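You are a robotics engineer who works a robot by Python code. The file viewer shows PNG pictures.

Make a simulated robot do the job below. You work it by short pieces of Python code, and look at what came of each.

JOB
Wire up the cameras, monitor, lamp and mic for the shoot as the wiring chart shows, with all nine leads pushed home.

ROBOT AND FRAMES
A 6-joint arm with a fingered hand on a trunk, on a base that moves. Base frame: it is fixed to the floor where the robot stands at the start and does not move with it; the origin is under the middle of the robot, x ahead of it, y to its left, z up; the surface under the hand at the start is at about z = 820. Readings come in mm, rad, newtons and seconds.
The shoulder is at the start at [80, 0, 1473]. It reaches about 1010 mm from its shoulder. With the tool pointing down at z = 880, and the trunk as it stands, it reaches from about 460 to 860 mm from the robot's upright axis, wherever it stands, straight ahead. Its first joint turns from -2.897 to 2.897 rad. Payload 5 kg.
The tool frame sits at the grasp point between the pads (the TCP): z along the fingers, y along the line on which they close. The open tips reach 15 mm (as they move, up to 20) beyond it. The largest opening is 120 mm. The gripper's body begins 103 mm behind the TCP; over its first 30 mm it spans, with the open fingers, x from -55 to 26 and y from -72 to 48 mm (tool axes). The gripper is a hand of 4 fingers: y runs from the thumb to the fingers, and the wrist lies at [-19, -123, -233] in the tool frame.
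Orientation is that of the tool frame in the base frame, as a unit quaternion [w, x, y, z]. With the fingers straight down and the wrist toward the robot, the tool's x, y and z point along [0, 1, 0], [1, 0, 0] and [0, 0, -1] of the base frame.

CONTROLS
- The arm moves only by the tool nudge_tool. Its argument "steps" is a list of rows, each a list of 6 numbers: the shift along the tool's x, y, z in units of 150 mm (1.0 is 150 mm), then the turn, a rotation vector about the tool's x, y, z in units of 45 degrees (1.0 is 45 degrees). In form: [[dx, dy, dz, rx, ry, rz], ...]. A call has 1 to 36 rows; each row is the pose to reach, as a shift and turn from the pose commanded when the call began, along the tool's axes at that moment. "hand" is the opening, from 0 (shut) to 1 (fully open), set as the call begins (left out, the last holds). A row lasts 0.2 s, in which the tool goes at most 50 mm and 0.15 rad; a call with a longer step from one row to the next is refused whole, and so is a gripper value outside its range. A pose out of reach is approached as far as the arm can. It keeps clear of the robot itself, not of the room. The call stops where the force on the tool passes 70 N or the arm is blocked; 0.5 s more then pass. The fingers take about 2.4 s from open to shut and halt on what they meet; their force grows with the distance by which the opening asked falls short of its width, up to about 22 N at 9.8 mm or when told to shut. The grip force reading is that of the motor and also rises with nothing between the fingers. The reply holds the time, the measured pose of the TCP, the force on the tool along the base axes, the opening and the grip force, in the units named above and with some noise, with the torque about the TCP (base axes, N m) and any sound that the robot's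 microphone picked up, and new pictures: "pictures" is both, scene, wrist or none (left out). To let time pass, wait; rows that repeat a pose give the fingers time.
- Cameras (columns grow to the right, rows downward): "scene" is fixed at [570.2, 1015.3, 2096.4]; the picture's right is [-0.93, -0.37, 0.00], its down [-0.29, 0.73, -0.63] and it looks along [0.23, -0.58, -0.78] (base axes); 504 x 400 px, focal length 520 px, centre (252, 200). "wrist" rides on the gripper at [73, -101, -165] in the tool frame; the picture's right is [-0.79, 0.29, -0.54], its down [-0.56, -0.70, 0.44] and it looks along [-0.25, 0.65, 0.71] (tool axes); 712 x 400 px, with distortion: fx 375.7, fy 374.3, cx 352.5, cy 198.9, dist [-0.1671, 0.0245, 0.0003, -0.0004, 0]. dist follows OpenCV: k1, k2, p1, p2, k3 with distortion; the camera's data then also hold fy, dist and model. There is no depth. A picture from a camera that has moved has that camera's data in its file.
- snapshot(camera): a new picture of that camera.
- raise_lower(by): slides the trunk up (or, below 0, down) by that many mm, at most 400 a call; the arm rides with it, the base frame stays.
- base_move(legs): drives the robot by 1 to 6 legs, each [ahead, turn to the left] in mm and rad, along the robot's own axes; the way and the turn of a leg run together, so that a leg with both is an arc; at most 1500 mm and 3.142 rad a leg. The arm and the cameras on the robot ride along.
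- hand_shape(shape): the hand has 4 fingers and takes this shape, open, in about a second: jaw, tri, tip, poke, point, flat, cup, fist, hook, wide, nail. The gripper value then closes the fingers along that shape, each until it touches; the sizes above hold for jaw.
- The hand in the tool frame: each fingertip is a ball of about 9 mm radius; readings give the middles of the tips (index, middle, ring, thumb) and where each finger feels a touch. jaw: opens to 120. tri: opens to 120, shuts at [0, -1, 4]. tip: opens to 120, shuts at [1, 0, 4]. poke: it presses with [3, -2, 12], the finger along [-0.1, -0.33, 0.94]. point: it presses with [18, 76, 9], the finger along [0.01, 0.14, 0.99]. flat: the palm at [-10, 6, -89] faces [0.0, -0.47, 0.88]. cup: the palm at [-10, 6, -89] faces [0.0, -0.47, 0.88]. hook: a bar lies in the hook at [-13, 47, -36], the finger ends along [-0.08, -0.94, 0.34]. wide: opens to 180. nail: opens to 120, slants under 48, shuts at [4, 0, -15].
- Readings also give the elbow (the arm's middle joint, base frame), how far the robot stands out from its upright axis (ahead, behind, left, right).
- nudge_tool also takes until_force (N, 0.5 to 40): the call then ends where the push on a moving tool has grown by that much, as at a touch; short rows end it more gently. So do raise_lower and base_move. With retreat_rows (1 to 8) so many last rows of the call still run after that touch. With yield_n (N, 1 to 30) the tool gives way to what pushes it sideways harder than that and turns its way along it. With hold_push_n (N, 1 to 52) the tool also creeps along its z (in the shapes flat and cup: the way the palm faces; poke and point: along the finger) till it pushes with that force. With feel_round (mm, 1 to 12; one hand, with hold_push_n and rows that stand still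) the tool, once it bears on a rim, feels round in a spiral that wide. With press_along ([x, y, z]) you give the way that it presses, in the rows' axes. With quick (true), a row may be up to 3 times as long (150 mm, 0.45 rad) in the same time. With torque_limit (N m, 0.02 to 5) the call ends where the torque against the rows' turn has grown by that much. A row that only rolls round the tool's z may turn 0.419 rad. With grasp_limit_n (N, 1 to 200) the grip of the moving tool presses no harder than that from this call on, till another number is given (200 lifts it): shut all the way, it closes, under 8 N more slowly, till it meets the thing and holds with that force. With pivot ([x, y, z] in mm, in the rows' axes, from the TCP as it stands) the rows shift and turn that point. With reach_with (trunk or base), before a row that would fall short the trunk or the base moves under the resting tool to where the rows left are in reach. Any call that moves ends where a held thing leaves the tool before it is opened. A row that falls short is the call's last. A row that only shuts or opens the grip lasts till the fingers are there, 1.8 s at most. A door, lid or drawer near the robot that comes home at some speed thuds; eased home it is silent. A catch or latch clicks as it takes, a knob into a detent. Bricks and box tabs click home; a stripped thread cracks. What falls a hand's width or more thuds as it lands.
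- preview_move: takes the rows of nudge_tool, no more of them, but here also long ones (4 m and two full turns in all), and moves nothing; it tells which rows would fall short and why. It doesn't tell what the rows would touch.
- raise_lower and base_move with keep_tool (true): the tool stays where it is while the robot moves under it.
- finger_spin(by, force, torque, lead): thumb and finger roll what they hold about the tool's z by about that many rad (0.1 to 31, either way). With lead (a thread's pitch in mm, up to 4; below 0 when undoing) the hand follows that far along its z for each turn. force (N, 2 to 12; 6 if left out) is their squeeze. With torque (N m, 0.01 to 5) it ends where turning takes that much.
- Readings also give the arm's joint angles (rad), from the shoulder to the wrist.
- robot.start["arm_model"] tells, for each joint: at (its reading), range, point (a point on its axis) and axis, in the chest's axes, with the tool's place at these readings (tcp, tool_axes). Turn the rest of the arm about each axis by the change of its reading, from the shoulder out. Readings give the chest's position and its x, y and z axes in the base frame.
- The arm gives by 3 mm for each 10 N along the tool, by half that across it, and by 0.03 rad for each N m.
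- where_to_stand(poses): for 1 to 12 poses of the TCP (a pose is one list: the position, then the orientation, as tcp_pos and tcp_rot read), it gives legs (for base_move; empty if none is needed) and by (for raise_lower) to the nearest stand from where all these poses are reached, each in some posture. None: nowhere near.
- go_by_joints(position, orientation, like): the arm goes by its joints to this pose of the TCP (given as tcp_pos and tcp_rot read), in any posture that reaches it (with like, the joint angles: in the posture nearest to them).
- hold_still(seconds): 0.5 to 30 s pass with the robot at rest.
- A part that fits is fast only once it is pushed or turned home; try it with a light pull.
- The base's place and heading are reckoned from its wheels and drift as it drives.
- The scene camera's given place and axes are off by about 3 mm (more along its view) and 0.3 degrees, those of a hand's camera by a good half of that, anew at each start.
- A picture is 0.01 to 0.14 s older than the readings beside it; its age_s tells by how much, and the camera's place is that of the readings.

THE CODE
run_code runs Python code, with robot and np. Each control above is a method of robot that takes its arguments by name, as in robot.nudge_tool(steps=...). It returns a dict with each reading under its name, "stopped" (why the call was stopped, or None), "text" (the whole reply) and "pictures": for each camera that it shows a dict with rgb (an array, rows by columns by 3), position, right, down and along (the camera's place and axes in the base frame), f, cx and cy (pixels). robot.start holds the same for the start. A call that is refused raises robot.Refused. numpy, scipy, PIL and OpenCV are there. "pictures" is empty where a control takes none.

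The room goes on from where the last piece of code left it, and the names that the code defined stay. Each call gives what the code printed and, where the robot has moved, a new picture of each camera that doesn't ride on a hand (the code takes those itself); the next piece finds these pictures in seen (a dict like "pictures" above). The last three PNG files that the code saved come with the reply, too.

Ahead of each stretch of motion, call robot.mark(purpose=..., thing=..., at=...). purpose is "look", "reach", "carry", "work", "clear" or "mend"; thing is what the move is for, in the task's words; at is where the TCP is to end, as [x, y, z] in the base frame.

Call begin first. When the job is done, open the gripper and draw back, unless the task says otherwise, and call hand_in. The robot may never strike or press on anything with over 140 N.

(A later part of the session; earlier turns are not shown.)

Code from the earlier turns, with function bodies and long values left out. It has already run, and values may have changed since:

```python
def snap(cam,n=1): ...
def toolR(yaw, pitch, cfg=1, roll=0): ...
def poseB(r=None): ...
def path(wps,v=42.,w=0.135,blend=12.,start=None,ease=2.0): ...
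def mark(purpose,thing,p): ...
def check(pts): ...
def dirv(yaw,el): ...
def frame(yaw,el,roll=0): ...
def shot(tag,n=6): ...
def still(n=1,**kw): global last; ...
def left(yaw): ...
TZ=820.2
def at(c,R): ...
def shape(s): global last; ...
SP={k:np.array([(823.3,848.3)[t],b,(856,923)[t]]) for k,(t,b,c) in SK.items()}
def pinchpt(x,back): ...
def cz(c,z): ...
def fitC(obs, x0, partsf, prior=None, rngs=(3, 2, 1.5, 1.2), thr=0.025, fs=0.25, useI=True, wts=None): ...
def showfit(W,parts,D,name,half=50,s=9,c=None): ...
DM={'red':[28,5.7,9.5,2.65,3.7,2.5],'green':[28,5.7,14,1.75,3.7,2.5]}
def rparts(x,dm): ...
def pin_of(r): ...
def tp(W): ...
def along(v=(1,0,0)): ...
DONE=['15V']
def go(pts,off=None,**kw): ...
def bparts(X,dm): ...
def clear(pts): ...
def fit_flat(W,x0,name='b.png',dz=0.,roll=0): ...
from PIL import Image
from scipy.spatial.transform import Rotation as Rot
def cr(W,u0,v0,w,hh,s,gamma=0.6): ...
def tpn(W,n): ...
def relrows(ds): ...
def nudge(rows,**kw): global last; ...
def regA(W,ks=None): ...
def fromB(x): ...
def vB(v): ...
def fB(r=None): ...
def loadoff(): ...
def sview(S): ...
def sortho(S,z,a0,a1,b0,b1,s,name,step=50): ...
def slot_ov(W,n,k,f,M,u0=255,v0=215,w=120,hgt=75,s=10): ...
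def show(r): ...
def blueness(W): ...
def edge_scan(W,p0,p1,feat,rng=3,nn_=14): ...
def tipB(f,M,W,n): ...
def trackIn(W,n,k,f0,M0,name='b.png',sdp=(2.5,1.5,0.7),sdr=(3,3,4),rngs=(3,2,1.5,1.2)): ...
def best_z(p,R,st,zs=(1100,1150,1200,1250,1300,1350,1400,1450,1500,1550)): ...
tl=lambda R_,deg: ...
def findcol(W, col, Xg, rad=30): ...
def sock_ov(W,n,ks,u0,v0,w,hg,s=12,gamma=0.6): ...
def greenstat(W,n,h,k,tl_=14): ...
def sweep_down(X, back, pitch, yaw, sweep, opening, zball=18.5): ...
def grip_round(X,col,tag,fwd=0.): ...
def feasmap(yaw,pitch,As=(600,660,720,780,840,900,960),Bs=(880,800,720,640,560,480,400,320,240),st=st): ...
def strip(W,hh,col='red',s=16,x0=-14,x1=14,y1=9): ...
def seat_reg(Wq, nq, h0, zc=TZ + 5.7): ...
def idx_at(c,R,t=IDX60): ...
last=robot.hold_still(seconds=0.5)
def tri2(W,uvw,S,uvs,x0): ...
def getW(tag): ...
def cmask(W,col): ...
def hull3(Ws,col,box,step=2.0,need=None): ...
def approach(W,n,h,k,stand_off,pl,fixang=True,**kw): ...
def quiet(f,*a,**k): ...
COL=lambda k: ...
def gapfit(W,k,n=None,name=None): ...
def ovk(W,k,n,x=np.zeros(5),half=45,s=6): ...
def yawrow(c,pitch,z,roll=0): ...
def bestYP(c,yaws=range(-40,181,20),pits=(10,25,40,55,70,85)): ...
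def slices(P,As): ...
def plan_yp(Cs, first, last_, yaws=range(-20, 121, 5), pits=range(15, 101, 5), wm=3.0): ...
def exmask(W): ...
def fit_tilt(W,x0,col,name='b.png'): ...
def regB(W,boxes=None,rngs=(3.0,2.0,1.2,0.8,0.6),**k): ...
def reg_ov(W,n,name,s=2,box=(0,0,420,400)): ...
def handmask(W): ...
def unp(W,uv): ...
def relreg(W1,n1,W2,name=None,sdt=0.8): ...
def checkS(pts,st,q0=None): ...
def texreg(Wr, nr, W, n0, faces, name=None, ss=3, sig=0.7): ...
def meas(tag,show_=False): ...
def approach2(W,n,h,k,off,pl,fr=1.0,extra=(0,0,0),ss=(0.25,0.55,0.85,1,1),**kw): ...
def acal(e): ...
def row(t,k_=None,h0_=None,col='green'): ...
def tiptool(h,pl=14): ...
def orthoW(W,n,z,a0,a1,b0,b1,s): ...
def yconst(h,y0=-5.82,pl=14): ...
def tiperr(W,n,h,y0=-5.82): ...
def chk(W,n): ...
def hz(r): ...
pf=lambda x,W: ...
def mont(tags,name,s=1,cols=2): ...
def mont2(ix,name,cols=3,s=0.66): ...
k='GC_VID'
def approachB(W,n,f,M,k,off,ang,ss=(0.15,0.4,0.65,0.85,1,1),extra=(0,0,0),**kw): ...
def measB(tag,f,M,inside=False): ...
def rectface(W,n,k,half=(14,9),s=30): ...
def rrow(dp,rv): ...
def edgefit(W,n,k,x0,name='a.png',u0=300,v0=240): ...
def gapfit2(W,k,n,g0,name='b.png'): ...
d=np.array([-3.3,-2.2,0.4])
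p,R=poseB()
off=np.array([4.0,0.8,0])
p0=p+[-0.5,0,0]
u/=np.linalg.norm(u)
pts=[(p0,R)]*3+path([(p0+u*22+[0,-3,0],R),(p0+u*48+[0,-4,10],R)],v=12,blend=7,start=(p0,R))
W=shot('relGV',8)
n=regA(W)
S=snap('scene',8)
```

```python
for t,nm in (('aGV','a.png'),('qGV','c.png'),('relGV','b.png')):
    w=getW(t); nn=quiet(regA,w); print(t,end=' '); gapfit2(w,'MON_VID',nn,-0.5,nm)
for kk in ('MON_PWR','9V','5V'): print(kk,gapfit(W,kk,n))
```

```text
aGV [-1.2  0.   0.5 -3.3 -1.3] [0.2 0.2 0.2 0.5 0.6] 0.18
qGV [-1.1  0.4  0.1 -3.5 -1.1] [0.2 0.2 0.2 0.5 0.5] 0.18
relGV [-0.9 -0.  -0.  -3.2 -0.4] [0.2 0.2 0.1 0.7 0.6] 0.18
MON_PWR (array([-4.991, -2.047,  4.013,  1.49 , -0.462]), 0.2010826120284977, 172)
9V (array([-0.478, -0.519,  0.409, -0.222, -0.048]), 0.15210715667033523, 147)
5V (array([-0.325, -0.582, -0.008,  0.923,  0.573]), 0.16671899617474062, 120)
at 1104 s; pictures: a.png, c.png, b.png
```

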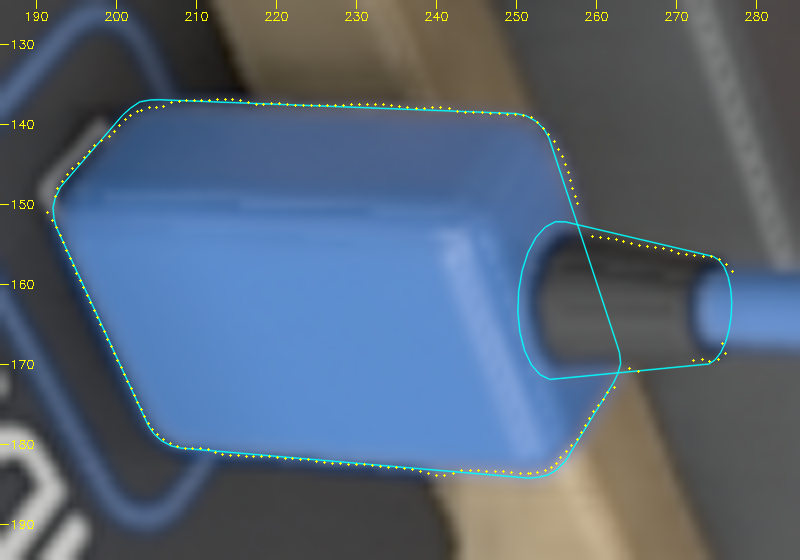

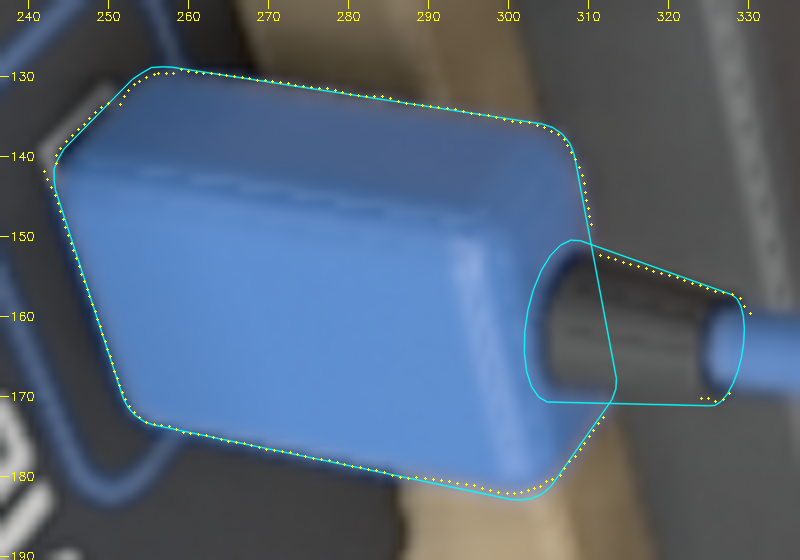

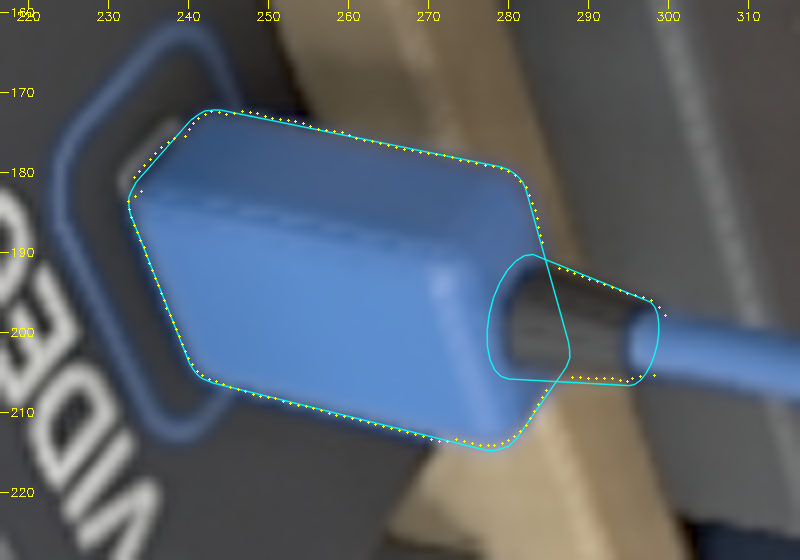

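```python
Image.fromarray(cr(W,155,30,130,90,9,0.6)).save('a.png')
def gapfit3(W,k,n,g0=-0.5,name='b.png',sl=0.3):
    p,R=tp(W); Rn=Rot.from_rotvec(n[3:]*1e-3).as_matrix(); col=COL(k)
    def pf(x,W):
        c=SP[k]+[0,x[1],x[2]]+x[0]*dirv(x[3],x[4]); P=bparts([c[0],c[1],c[2],x[3],x[4],0],DM['blue']) if col=='blue' else rparts([c[0],c[1],c[2],x[3],x[4]],DM[col])
        return [(Q-p-n[:3])@Rn+p for Q in (P[0],P[2])]
    x,e,D,sd=fitC([W],np.r_[g0,0,0,0,0],pf,lambda x:x[1:]/np.r_[sl,sl,2,2]*3,rngs=(2.5,2,1.5,1.2),wts=(1,0.5),useI=False)
    if name: showfit(W,pf(x,W),D,name,s=8)
    print(k,x.round(1),sd.round(1),round(e,2),sum(len(d[2]) for d in D)); return x
gapfit3(W,'MON_PWR',n)
w=getW('carB2'); nn=regA(w)
for kk in ('MON_PWR','MON_VID','12V','9V','5V','GC_PWR'): gapfit3(w,kk,nn,name='c.png' if kk=='MON_PWR' else None)
```

```text
MON_PWR [-0.4 -0.2  0.3  0.1  2.6] [0.9 0.4 0.7 0.4 1. ] 0.49 170
reg [-0.5  1.3  0.1 -2.3  3.2  2.7] sd [0.13 0.13 0.13] 0.24 413 []
MON_PWR [ 0.2 -0.   0.   0.4 -0.1] [0.2 0.1 0.1 0.4 0.4] 0.24 87
MON_VID [-0.3  0.1  0.  -3.3  0.2] [0.2 0.1 0.1 0.4 0.5] 0.14 102
12V [-0.  -0.1  0.   0.5 -0.1] [0.2 0.2 0.1 0.6 0.4] 0.13 81
9V [-0.3 -0.   0.  -0.5  0. ] [0.2 0.1 0.1 0.4 0.3] 0.15 80
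5V [-0.3 -0.   0.   0.2  0. ] [0.2 0.1 0.1 0.3 0.3] 0.13 80
GC_PWR [-0.5  0.   0.  -0.1 -0. ] [0.2 0.1 0.1 0.3 0.3] 0.11 75
at 1104 s; pictures: a.png, b.png, c.png
```

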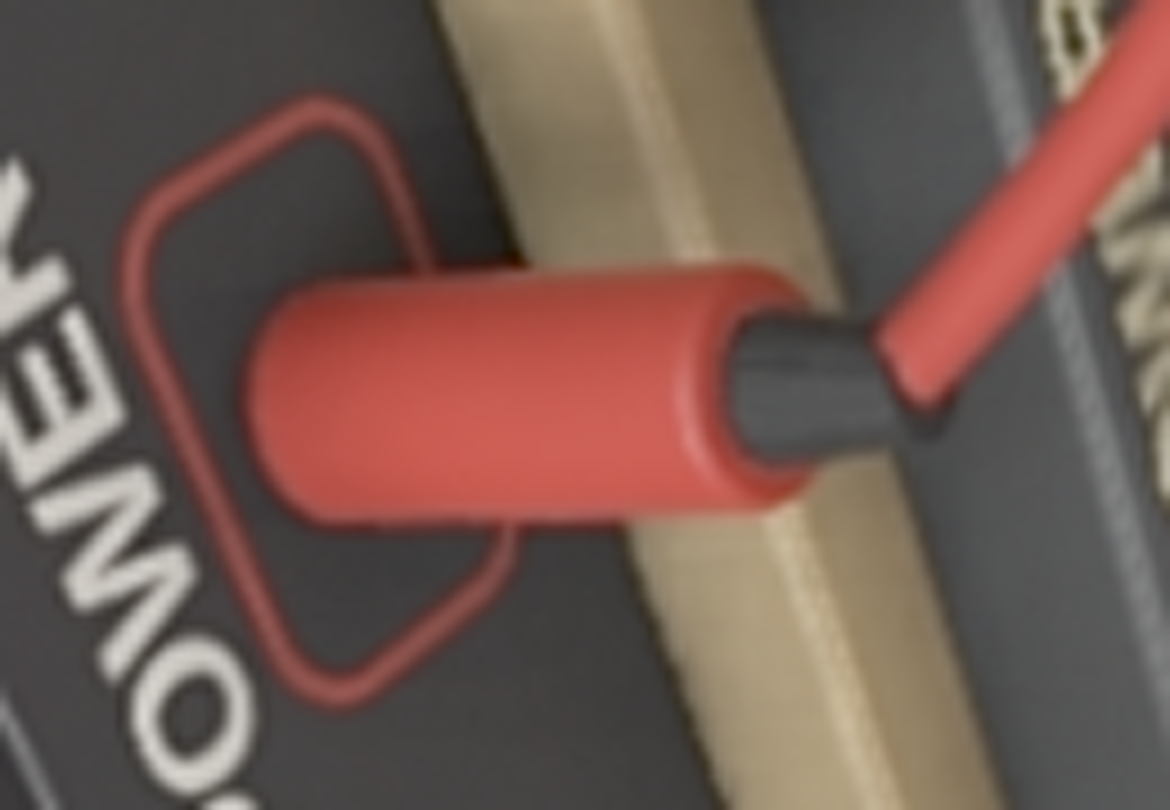

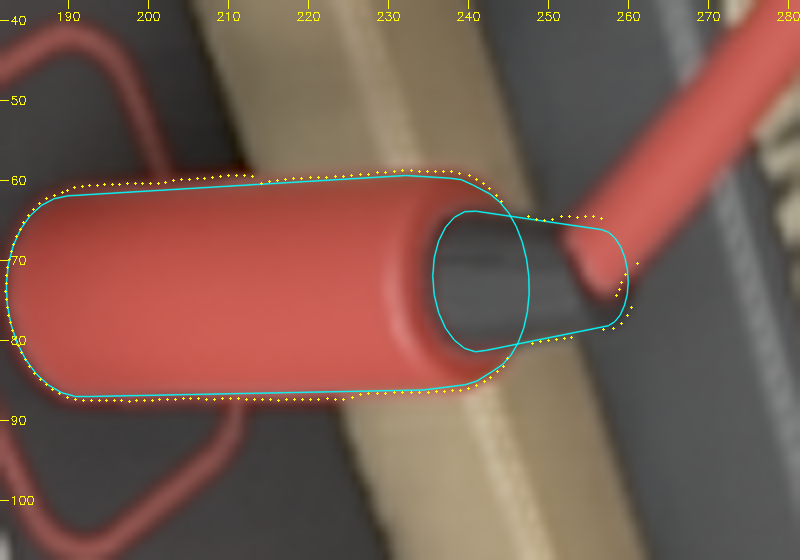

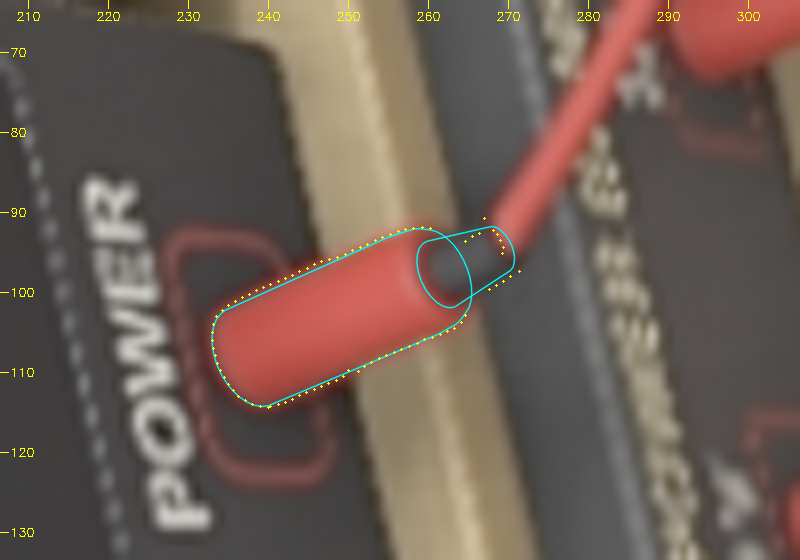

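```python
p,R=poseB(); Rh=toolR(32,22)
wps=[(p+[-6,-2,45],R),(np.array([765,370,1040.]),toolR(-3,40,1,62)),(np.array([760,520,1030.]),toolR(10,30,1,20)),at([755,690,1010],Rh),at([762,735,985],Rh)]
pts=path(wps,v=38,w=0.125,blend=14); check(pts); clear(pts)
mark('reach','blue plug for SWITCHER IN A',at([778,732,TZ+9],Rh)[0])
go(pts); shape('nail')
W=shot('hovB3',8); Image.fromarray(cr(W,0,0,712,400,2,0.7)).save('a.png')
S=snap('scene',8); sortho(S,TZ+3,560,960,250,850,2.3,'c.png')
```

```text
n 19 qmin [-0.03 -0.01  0.71 -0.39 -2.    0.91] qmax [ 1.11  0.79  2.38  0.92 -1.66  1.48] nan 0 maxstep 0.23
clearance cam, wrist, body [122. 200.  87.] at rows [ 0  0 18]
t 1107.9 p [765.1 737.4 969.6] F [0.2 0.4 0. ] w 24.0 gf 0.1 stop 
t 1108.8 p [765.2 737.1 970.1] F [ 0.3 -0.5 -0.1] w 111.5 gf 0.0 stop
at 1109 s; pictures: scene, a.png, c.png
```

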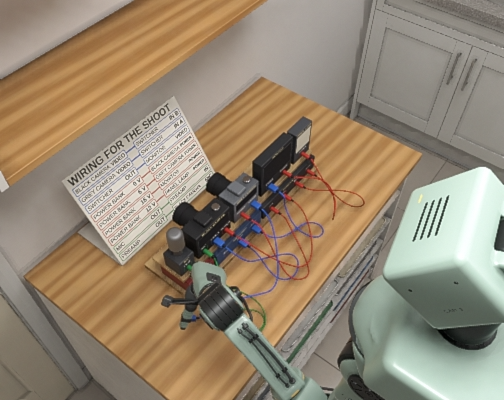

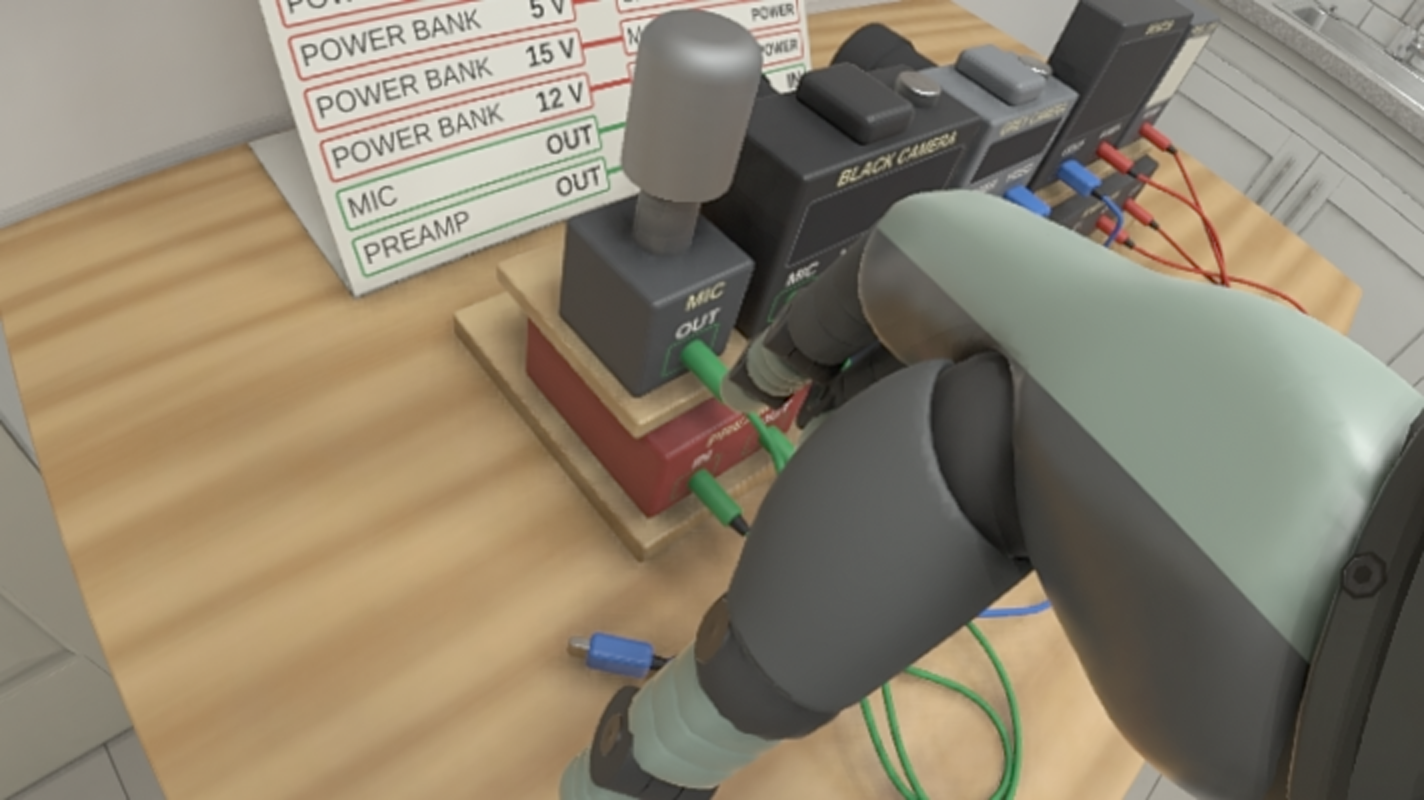

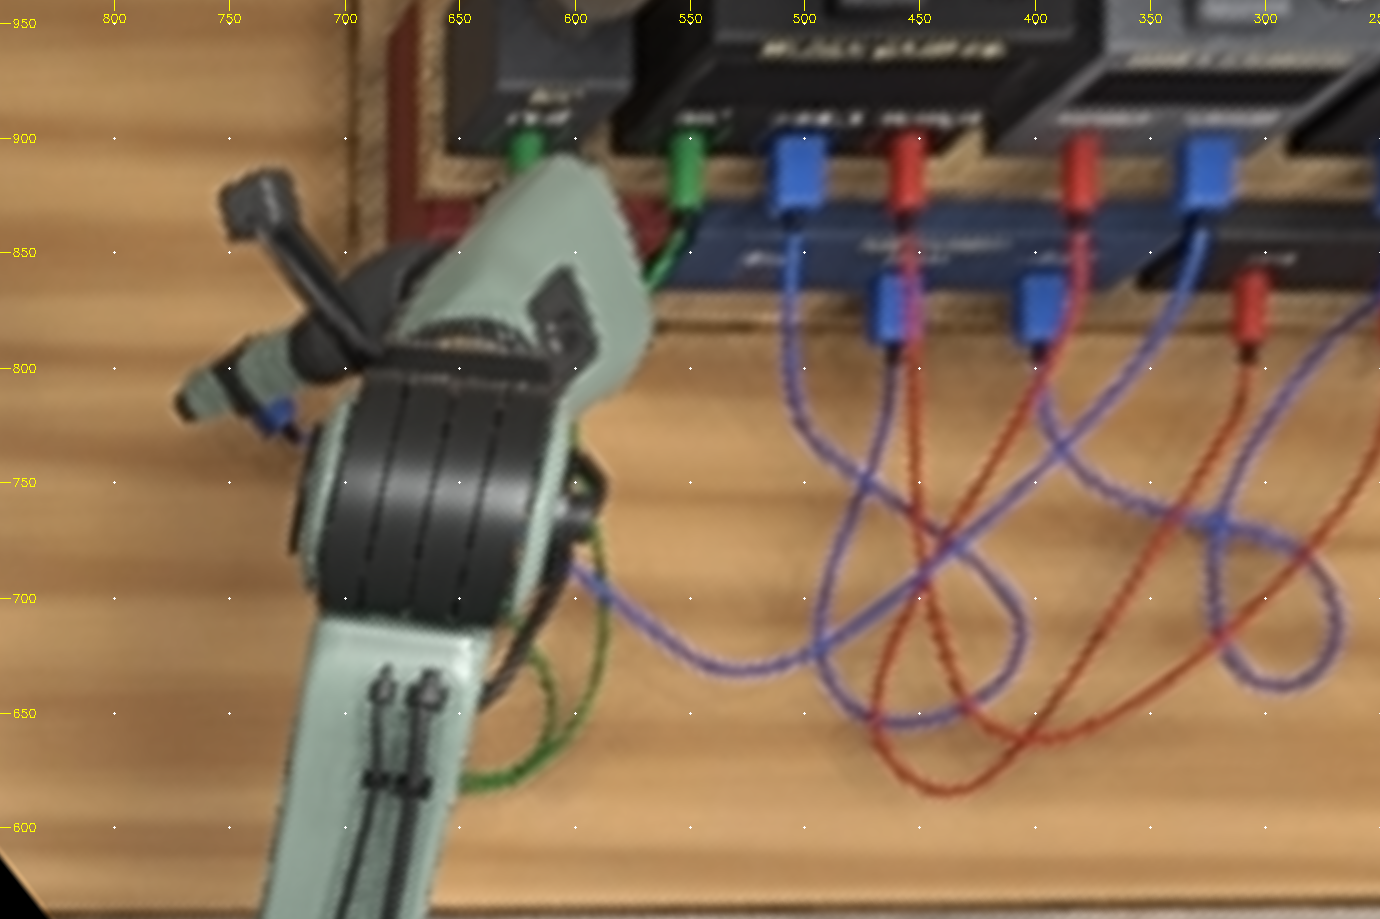

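```python
n=regA(W)
for r0 in (60,90,120,180):
    x,e,D,sd=fitC([W],np.r_[793,746,38,r0,0],pf,prior=lambda x:np.r_[(x[3]-r0)/30,x[4]/0.3],wts=(1,.6,.3),useI=False,rngs=(9,6,4,3,2,1.5)); print(x.round(1),round(e,3),sd.round(1))
    if r0==90: showfit(W,pf(x,W),D,'b.png',s=12); xs=x.copy()
Image.fromarray(cr(W,270,300,80,55,16,0.7)).save('a.png')
```

```text
reg [ 0.2 -0.5 -1.  -4.2  1.1 -0.1] sd [0.2  0.14 0.29] 0.32 374 []
[792.4 741.3  41.6  49.7  -0. ] 0.086 [0.2 0.2 0.5 0.7 0.2]
[792.4 741.4  41.7  90.1  -0. ] 0.069 [0.2 0.2 0.5 0.7 0.2]
[792.4 741.4  41.7  90.1  -0. ] 0.074 [0.2 0.2 0.5 0.7 0.2]
[791.3 742.6  44.5 151.4  -0. ] 0.249 [ 0.7  0.8  1.9 16.4  0.2]
at 1109 s; pictures: b.png, a.png
```

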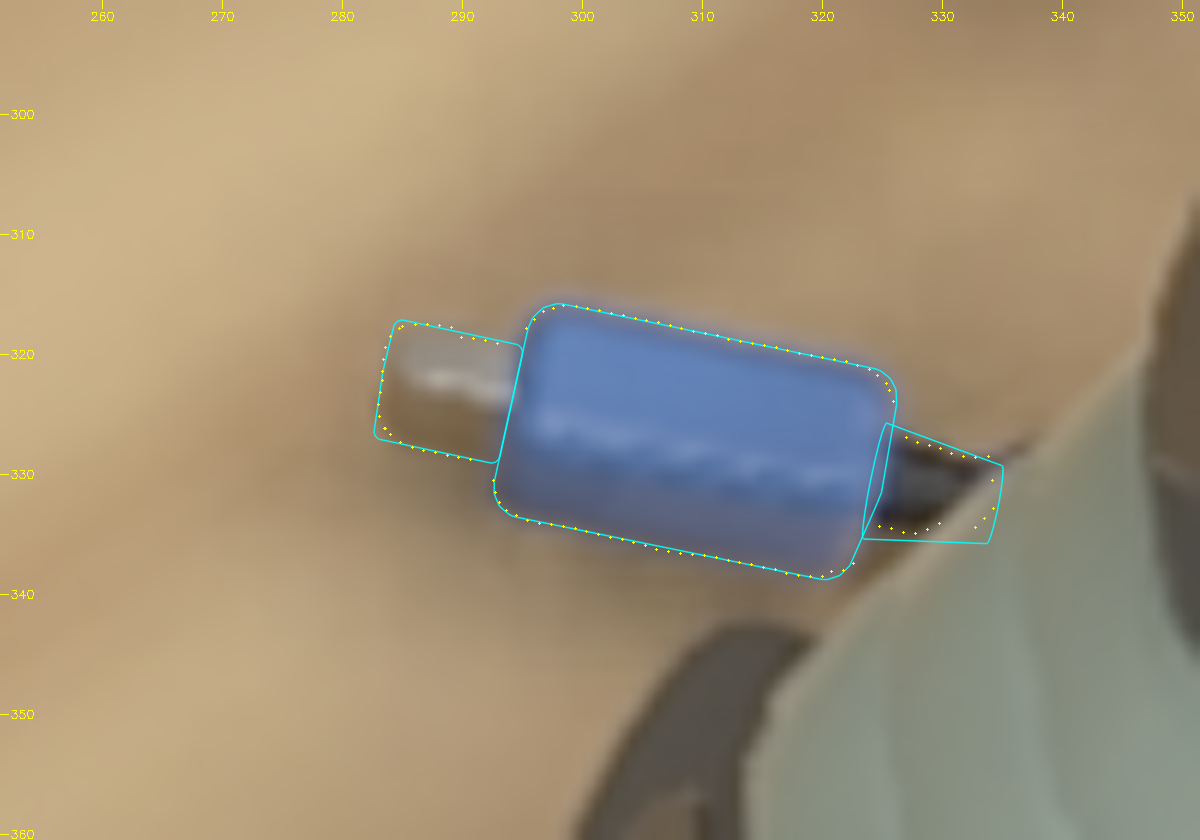

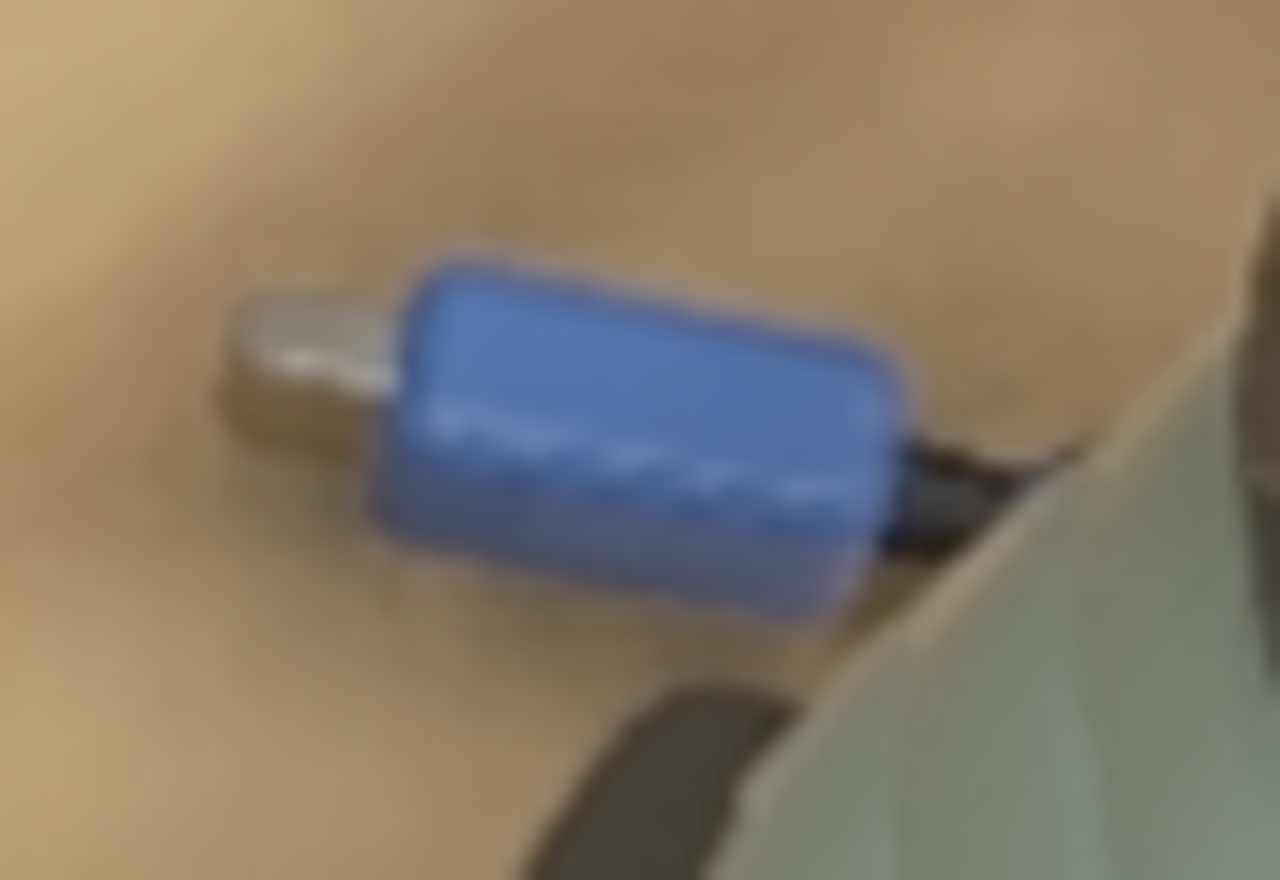

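```python
Xu=np.r_[xs[:2],TZ+9.4,xs[2],0,90]; yw=Xu[3]; lf=left(yw); Rb=toolR(yw-1,22)
cb=Xu[:3]-15*dirv(yw,0)+6.5*lf
pts=path([at(cz(cb+10*lf,TZ+95),Rb),at(cz(cb+2*lf,TZ+55),Rb),at(cz(cb,TZ+33),Rb)],v=13,blend=10); check(pts); clear(pts); print(len(pts))
go(pts,hand=33/120)
W=shot('hovB4',8); p,R=tp(W); ft=[(p+R@np.array(last['fingertips'][i])) for i in (0,3)]
x,e,D,sd=fitC([W],xs,pf,prior=lambda x:np.r_[(x[3]-90)/3,x[4]/0.3],wts=(1,.6,.3),useI=False,rngs=(6,4,3,2,1.5)); print(x.round(1),round(e,3)); showfit(W,pf(x,W),D,'b.png',s=9)
print([(frame(x[2],0,0).T@(q-np.r_[x[:2],TZ])).round(1) for q in ft])
Image.fromarray(cr(W,0,0,712,400,2,0.7)).save('a.png')
```

```text
n 12 qmin [-0.03 -0.13  2.02 -0.38 -1.65  0.94] qmax [ 0.04 -0.02  2.32 -0.26 -1.2   1.02] nan 0 maxstep 0.05
clearance cam, wrist, body [176. 193.  48.] at rows [11 11 11]
12
t 1111.6 p [779.  736.3 835.9] F [ 1.  -0.3  0.9] w 33.4 gf 0.1 stop 
[792.8 740.1  42.   91.7   0. ] 0.199
[array([-15.5, -19.2,  29.9]), array([-15.8,  33.1,  31.9])]
at 1112 s; pictures: scene, b.png, a.png
```

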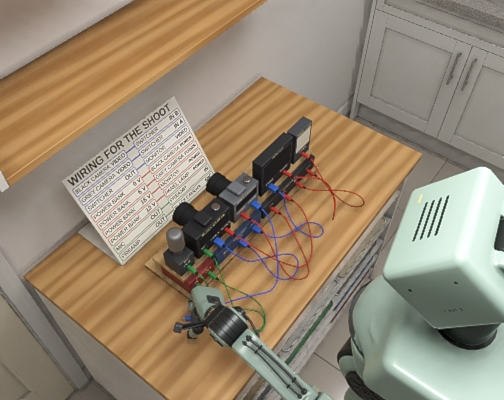

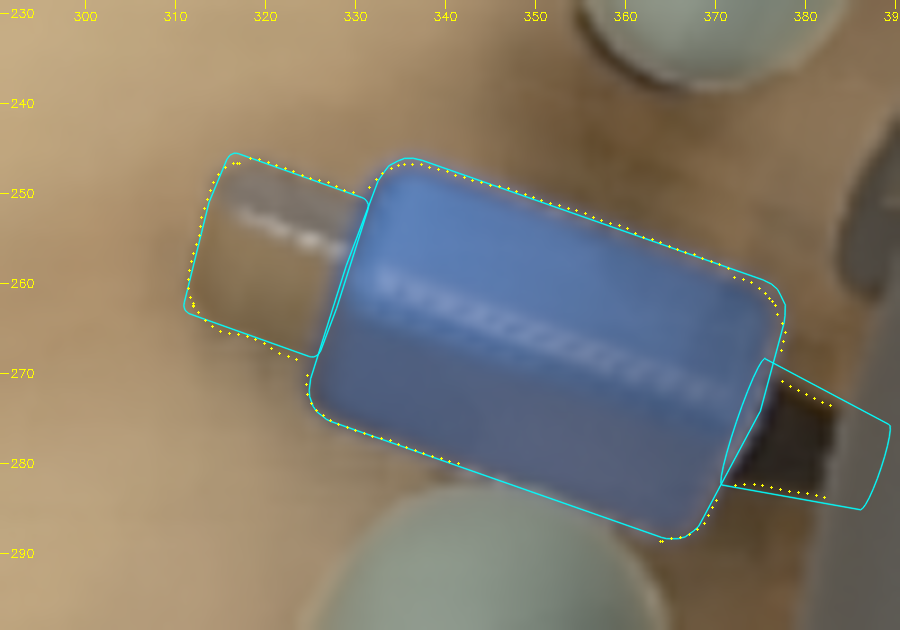

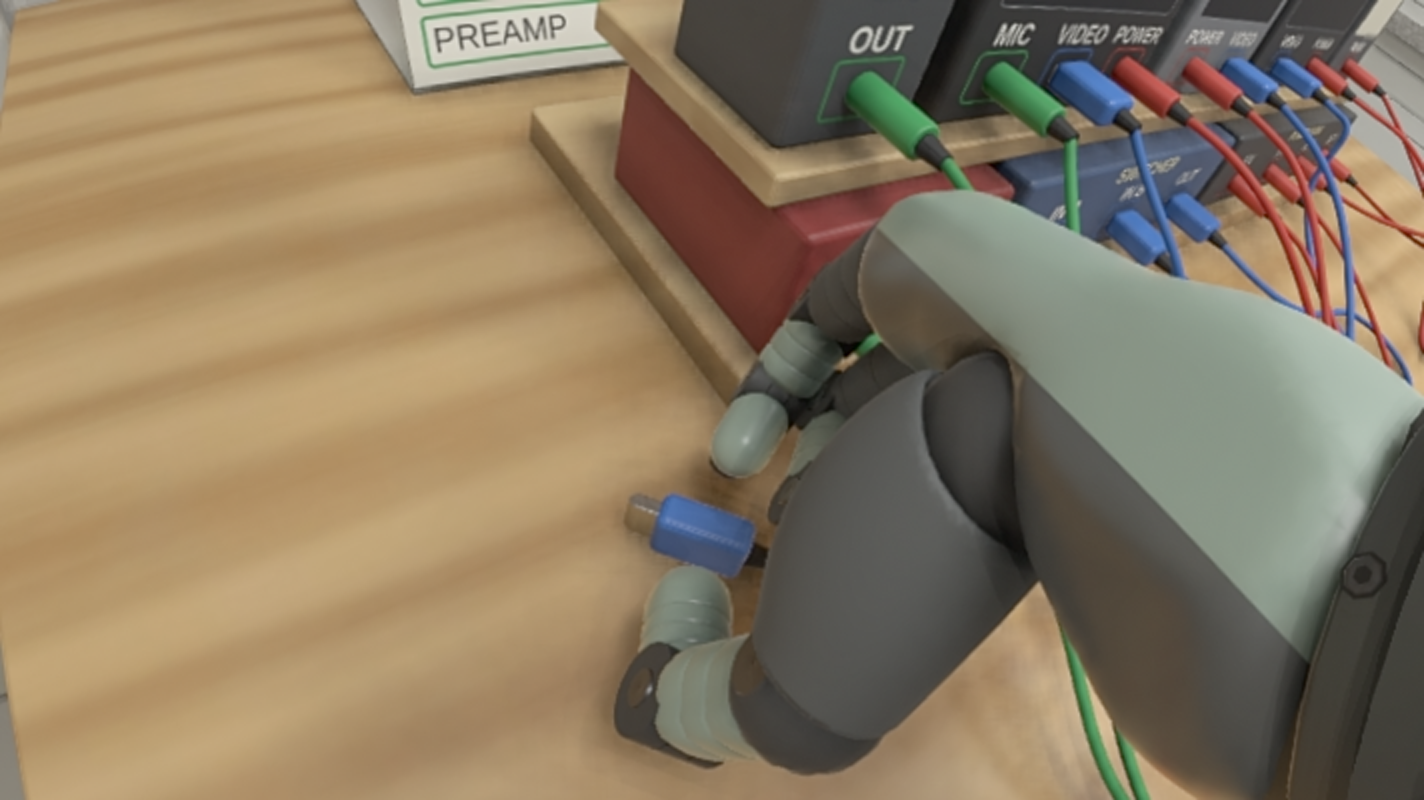

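```python
xs=x.copy(); p,R=poseB(); lf=left(xs[2])
way=[(1,-11.3),(6,-11.3),(14,-9),(22,-8),(29,-8.4)]
pts=path([(p+lf*a_+[0,0,z_],R) for a_,z_ in way],v=4.5,blend=4); print(len(pts))
mark('work','tip the last blue plug flat',pts[-1][0])
go(pts,until_force=5)
W=shot('topB6',8); p,R=tp(W); ft=[(p+R@np.array(last['fingertips'][i])) for i in (0,3)]
Image.fromarray(cr(W,230,150,220,180,6,0.6)).save('a.png')
g=xs[:2]+22*lf[:2]
for r0 in (70,35,0):
    x,e,D,sd=fitC([W],np.r_[g,xs[2],r0,0],pf,prior=lambda x:np.r_[(x[3]-r0)/30,x[4]/0.3],wts=(1,.6,.3),useI=False,rngs=(14,10,6,4,3,2,1.5)); print(x.round(1),round(e,3),sd.round(1),[(frame(x[2],0,0).T@(q-np.r_[x[:2],TZ])).round(1) for q in ft])
showfit(W,pf(x,W),D,'b.png',s=9)
```

```text
10
t 1113.9 p [760.2 759.2 826.8] F [ 0.5 -0.2 -0.4] w 33.4 gf 0.1 stop 
[770.4 756.4  30.9  74.   -0. ] 0.138 [0.2 0.1 0.5 0.4 0.2] [array([ -5.1, -17.9,  20.8]), array([-15.4,  33.4,  22.7])]
[771.5 756.1  31.1  41.1   0. ] 0.132 [0.2 0.2 0.4 0.4 0.2] [array([ -5.9, -17.1,  20.8]), array([-16.1,  34.2,  22.7])]
[771.1 757.   30.2  -3.2   0. ] 0.128 [0.2 0.2 0.5 2.4 0.2] [array([ -5.7, -18.1,  20.8]), array([-16.7,  33. ,  22.7])]
at 1114 s; pictures: scene, a.png, b.png
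```

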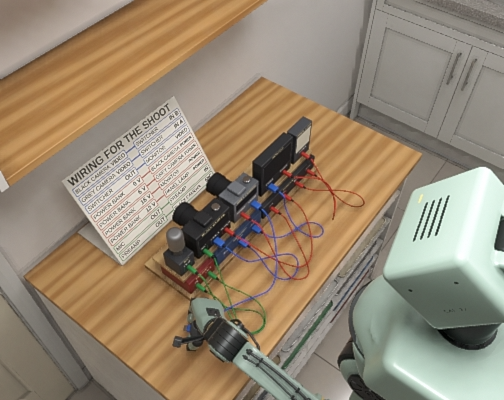

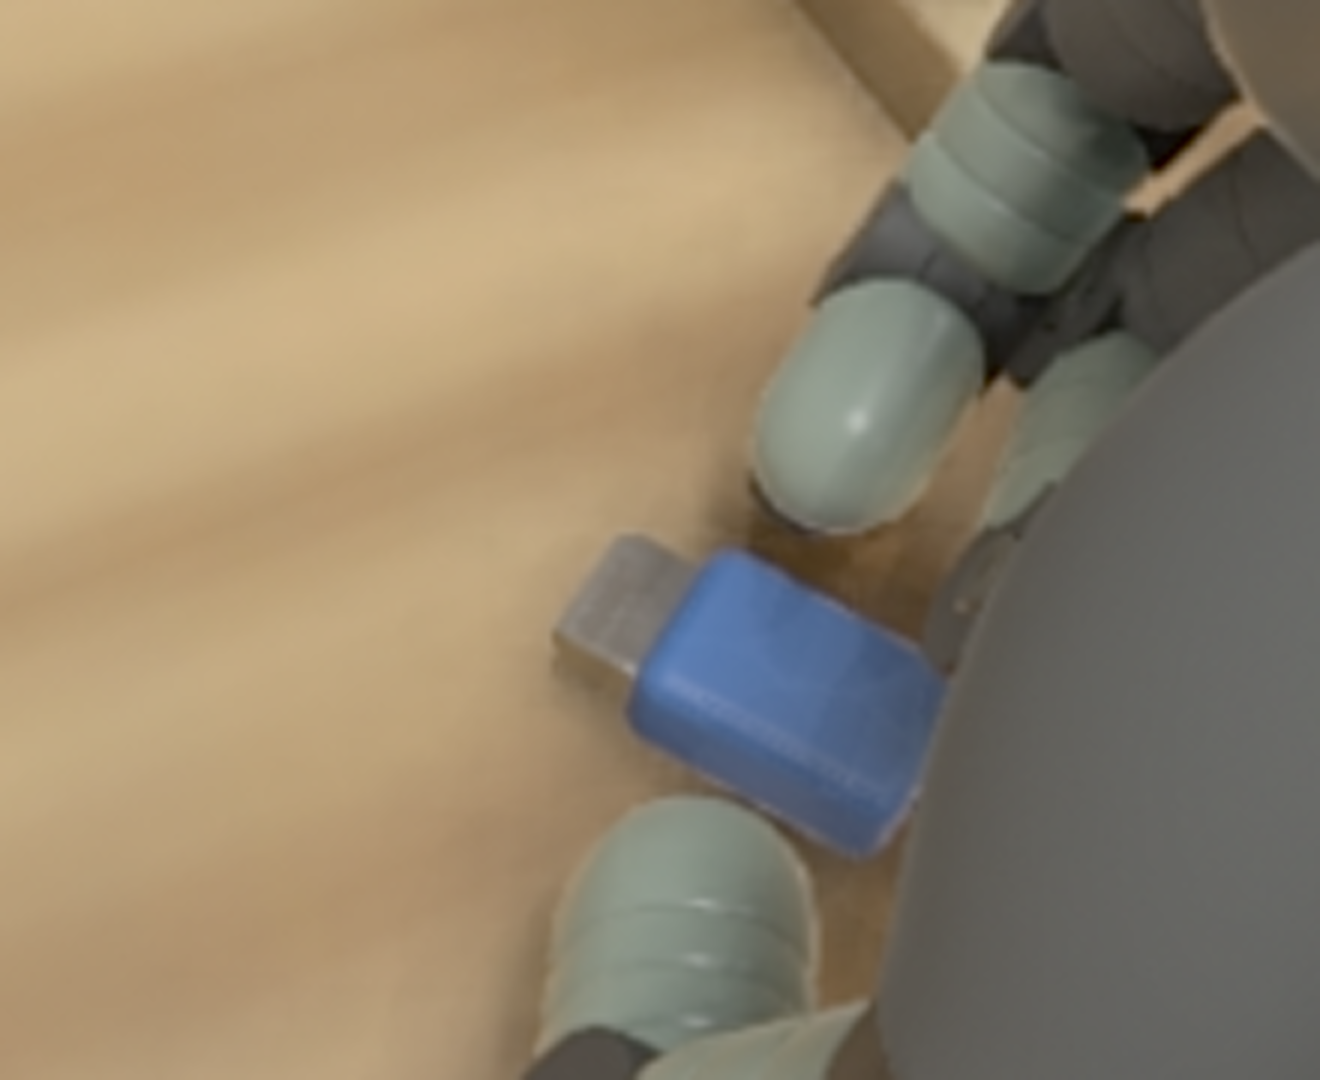

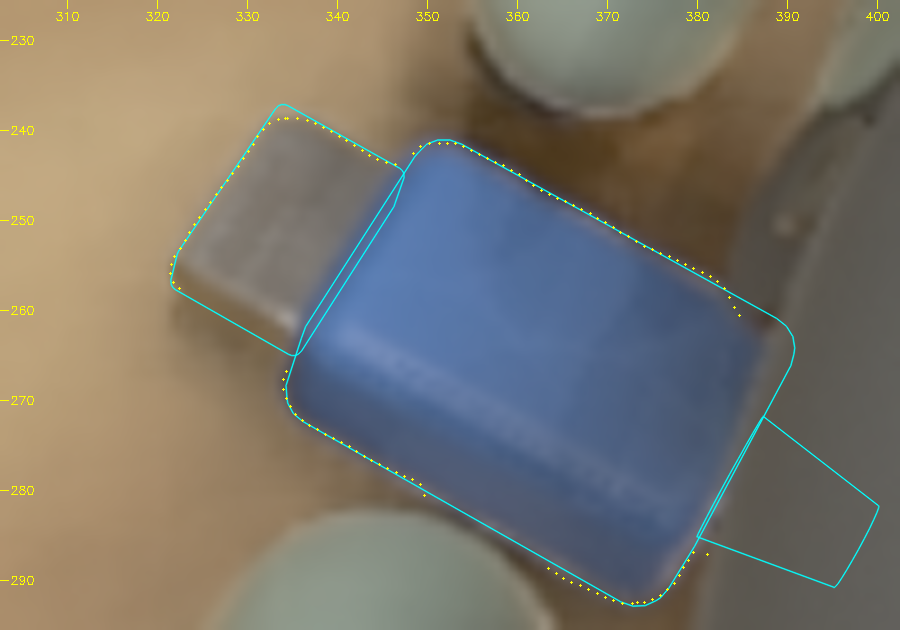

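```python
Xf=fit_flat(W,[771.1,757.0,30.2])
mark('reach','blue plug for SWITCHER IN A',at(cz(pinchpt(Xf,21.5),TZ+10),toolR(Xf[3]-4,22))[0])
yw=Xf[3]-4; c=pinchpt(Xf,21.5); Rg=toolR(yw,22); pw,Rw=tp(W); p,R=poseB(); c=c+(p-pw)
pts=path([at(cz(c,TZ+22),Rg)],v=6,w=0.09,blend=5)+path([at(cz(c,TZ+6),Rg)],v=4.5,w=0.07,blend=5,start=at(cz(c,TZ+22),Rg)); check(pts)
go(pts,until_force=3)
W=shot('preB3',8); p,R=tp(W); ft=[(p+R@np.array(last['fingertips'][i])) for i in (0,3)]
Xf=fit_flat(W,[Xf[0],Xf[1],Xf[3]]); print([(frame(Xf[3],0,0).T@(q-np.r_[Xf[:2],TZ])).round(1) for q in ft])
Image.fromarray(cr(W,230,150,220,180,6,0.6)).save('a.png')
```

```text
[771.743 756.465  28.123  -4.382] 0.84 94
flat [771.3 756.8 825.9  30.4  -0.1  -0.2] 0.11
n 9 qmin [-0.11 -0.18  1.98 -0.51 -1.32  1.12] qmax [-0.05 -0.16  2.04 -0.36 -1.21  1.38] nan 0 maxstep 0.09
t 1116.3 p [754.2 745.4 815. ] F [ 0.2 -0.5  1.2] w 33.4 gf 0.1 stop stopped in row 9: the force on the
   | touch: [-, -, -, [-3.1, -29.3, -8.0]]
[766.777 751.696  23.151  -0.087] 0.25 44
flat [764.9 751.  825.7  21.6   0.    0.2] 0.11
[array([-11.9, -26.9,   9.1]), array([-17.9,  25.1,  12.1])]
at 1116 s; pictures: scene, b.png, a.png
```

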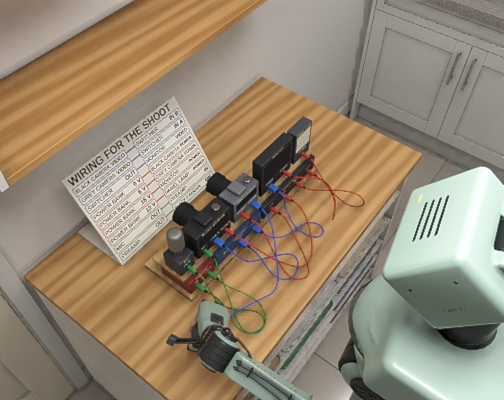

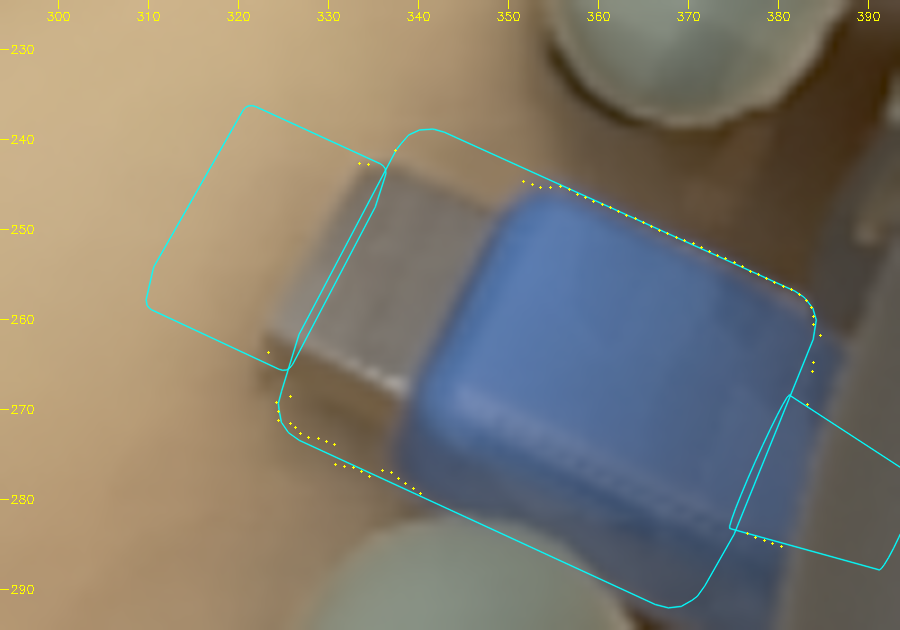

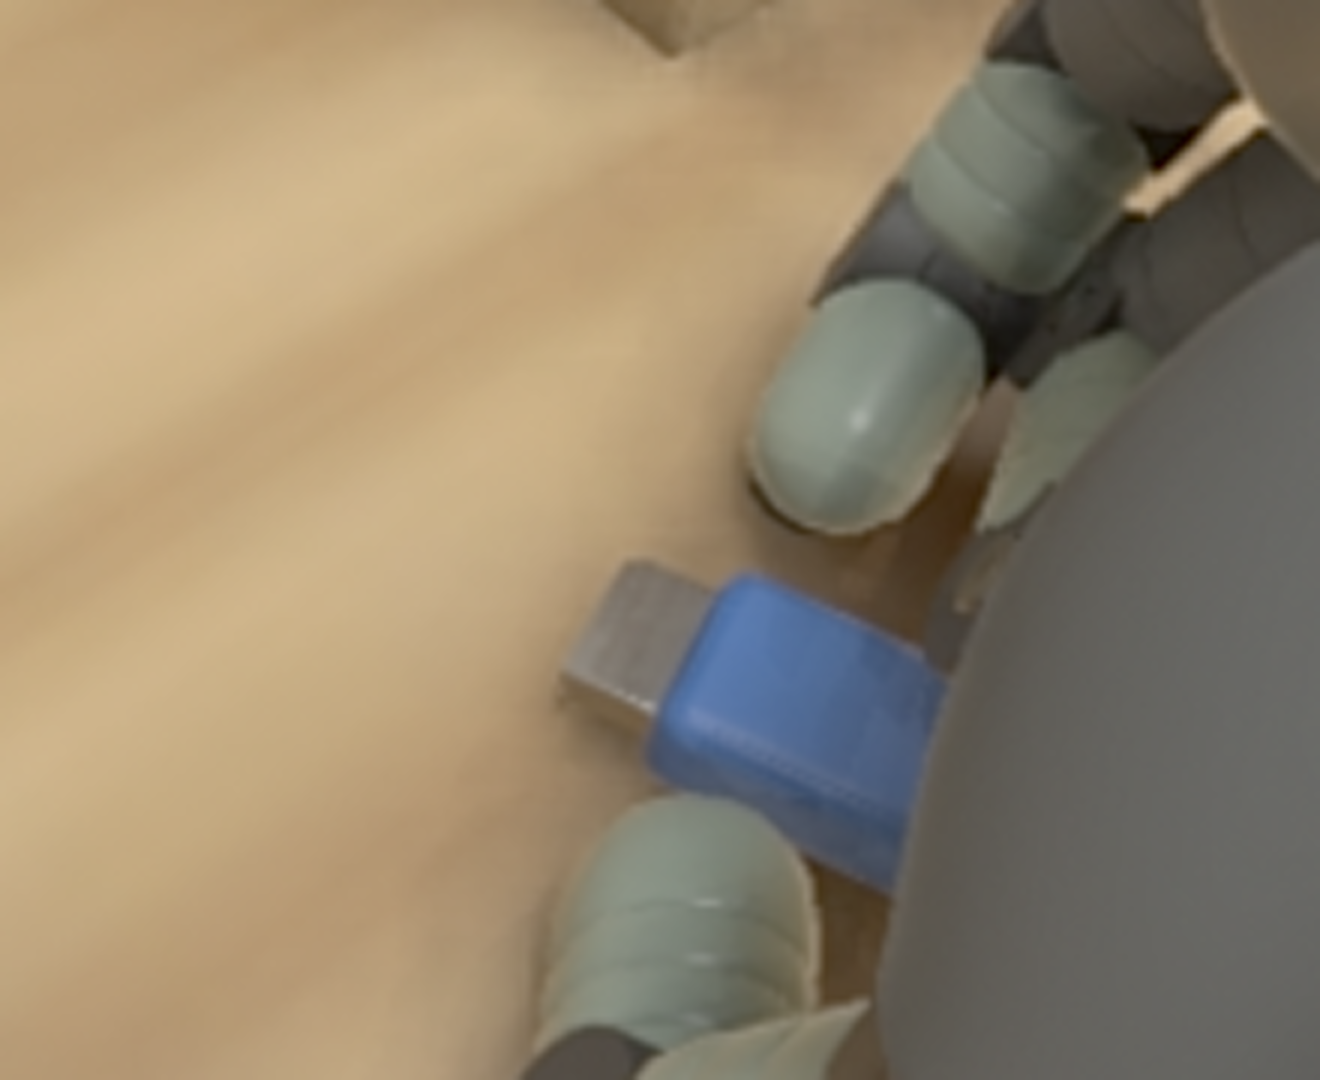

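```python
Xf=fit_flat(W,[758,748.5,21.5]); print([(frame(Xf[3],0,0).T@(q-np.r_[Xf[:2],TZ])).round(1) for q in ft])
S=snap('scene',8); sortho(S,TZ+3,560,960,400,850,3,'c.png')
Image.fromarray(cr(W,0,0,712,400,2,0.7)).save('a.png')
```

```text
[758.088 747.345  15.742  -2.494] 0.56 70
flat [757.8 747.8 825.7  18.3  -0.1   0. ] 0.15
[array([ -2.6, -26.8,   9.1]), array([-11.6,  24.9,  12.1])]
at 1116 s; pictures: b.png, c.png, a.png
```

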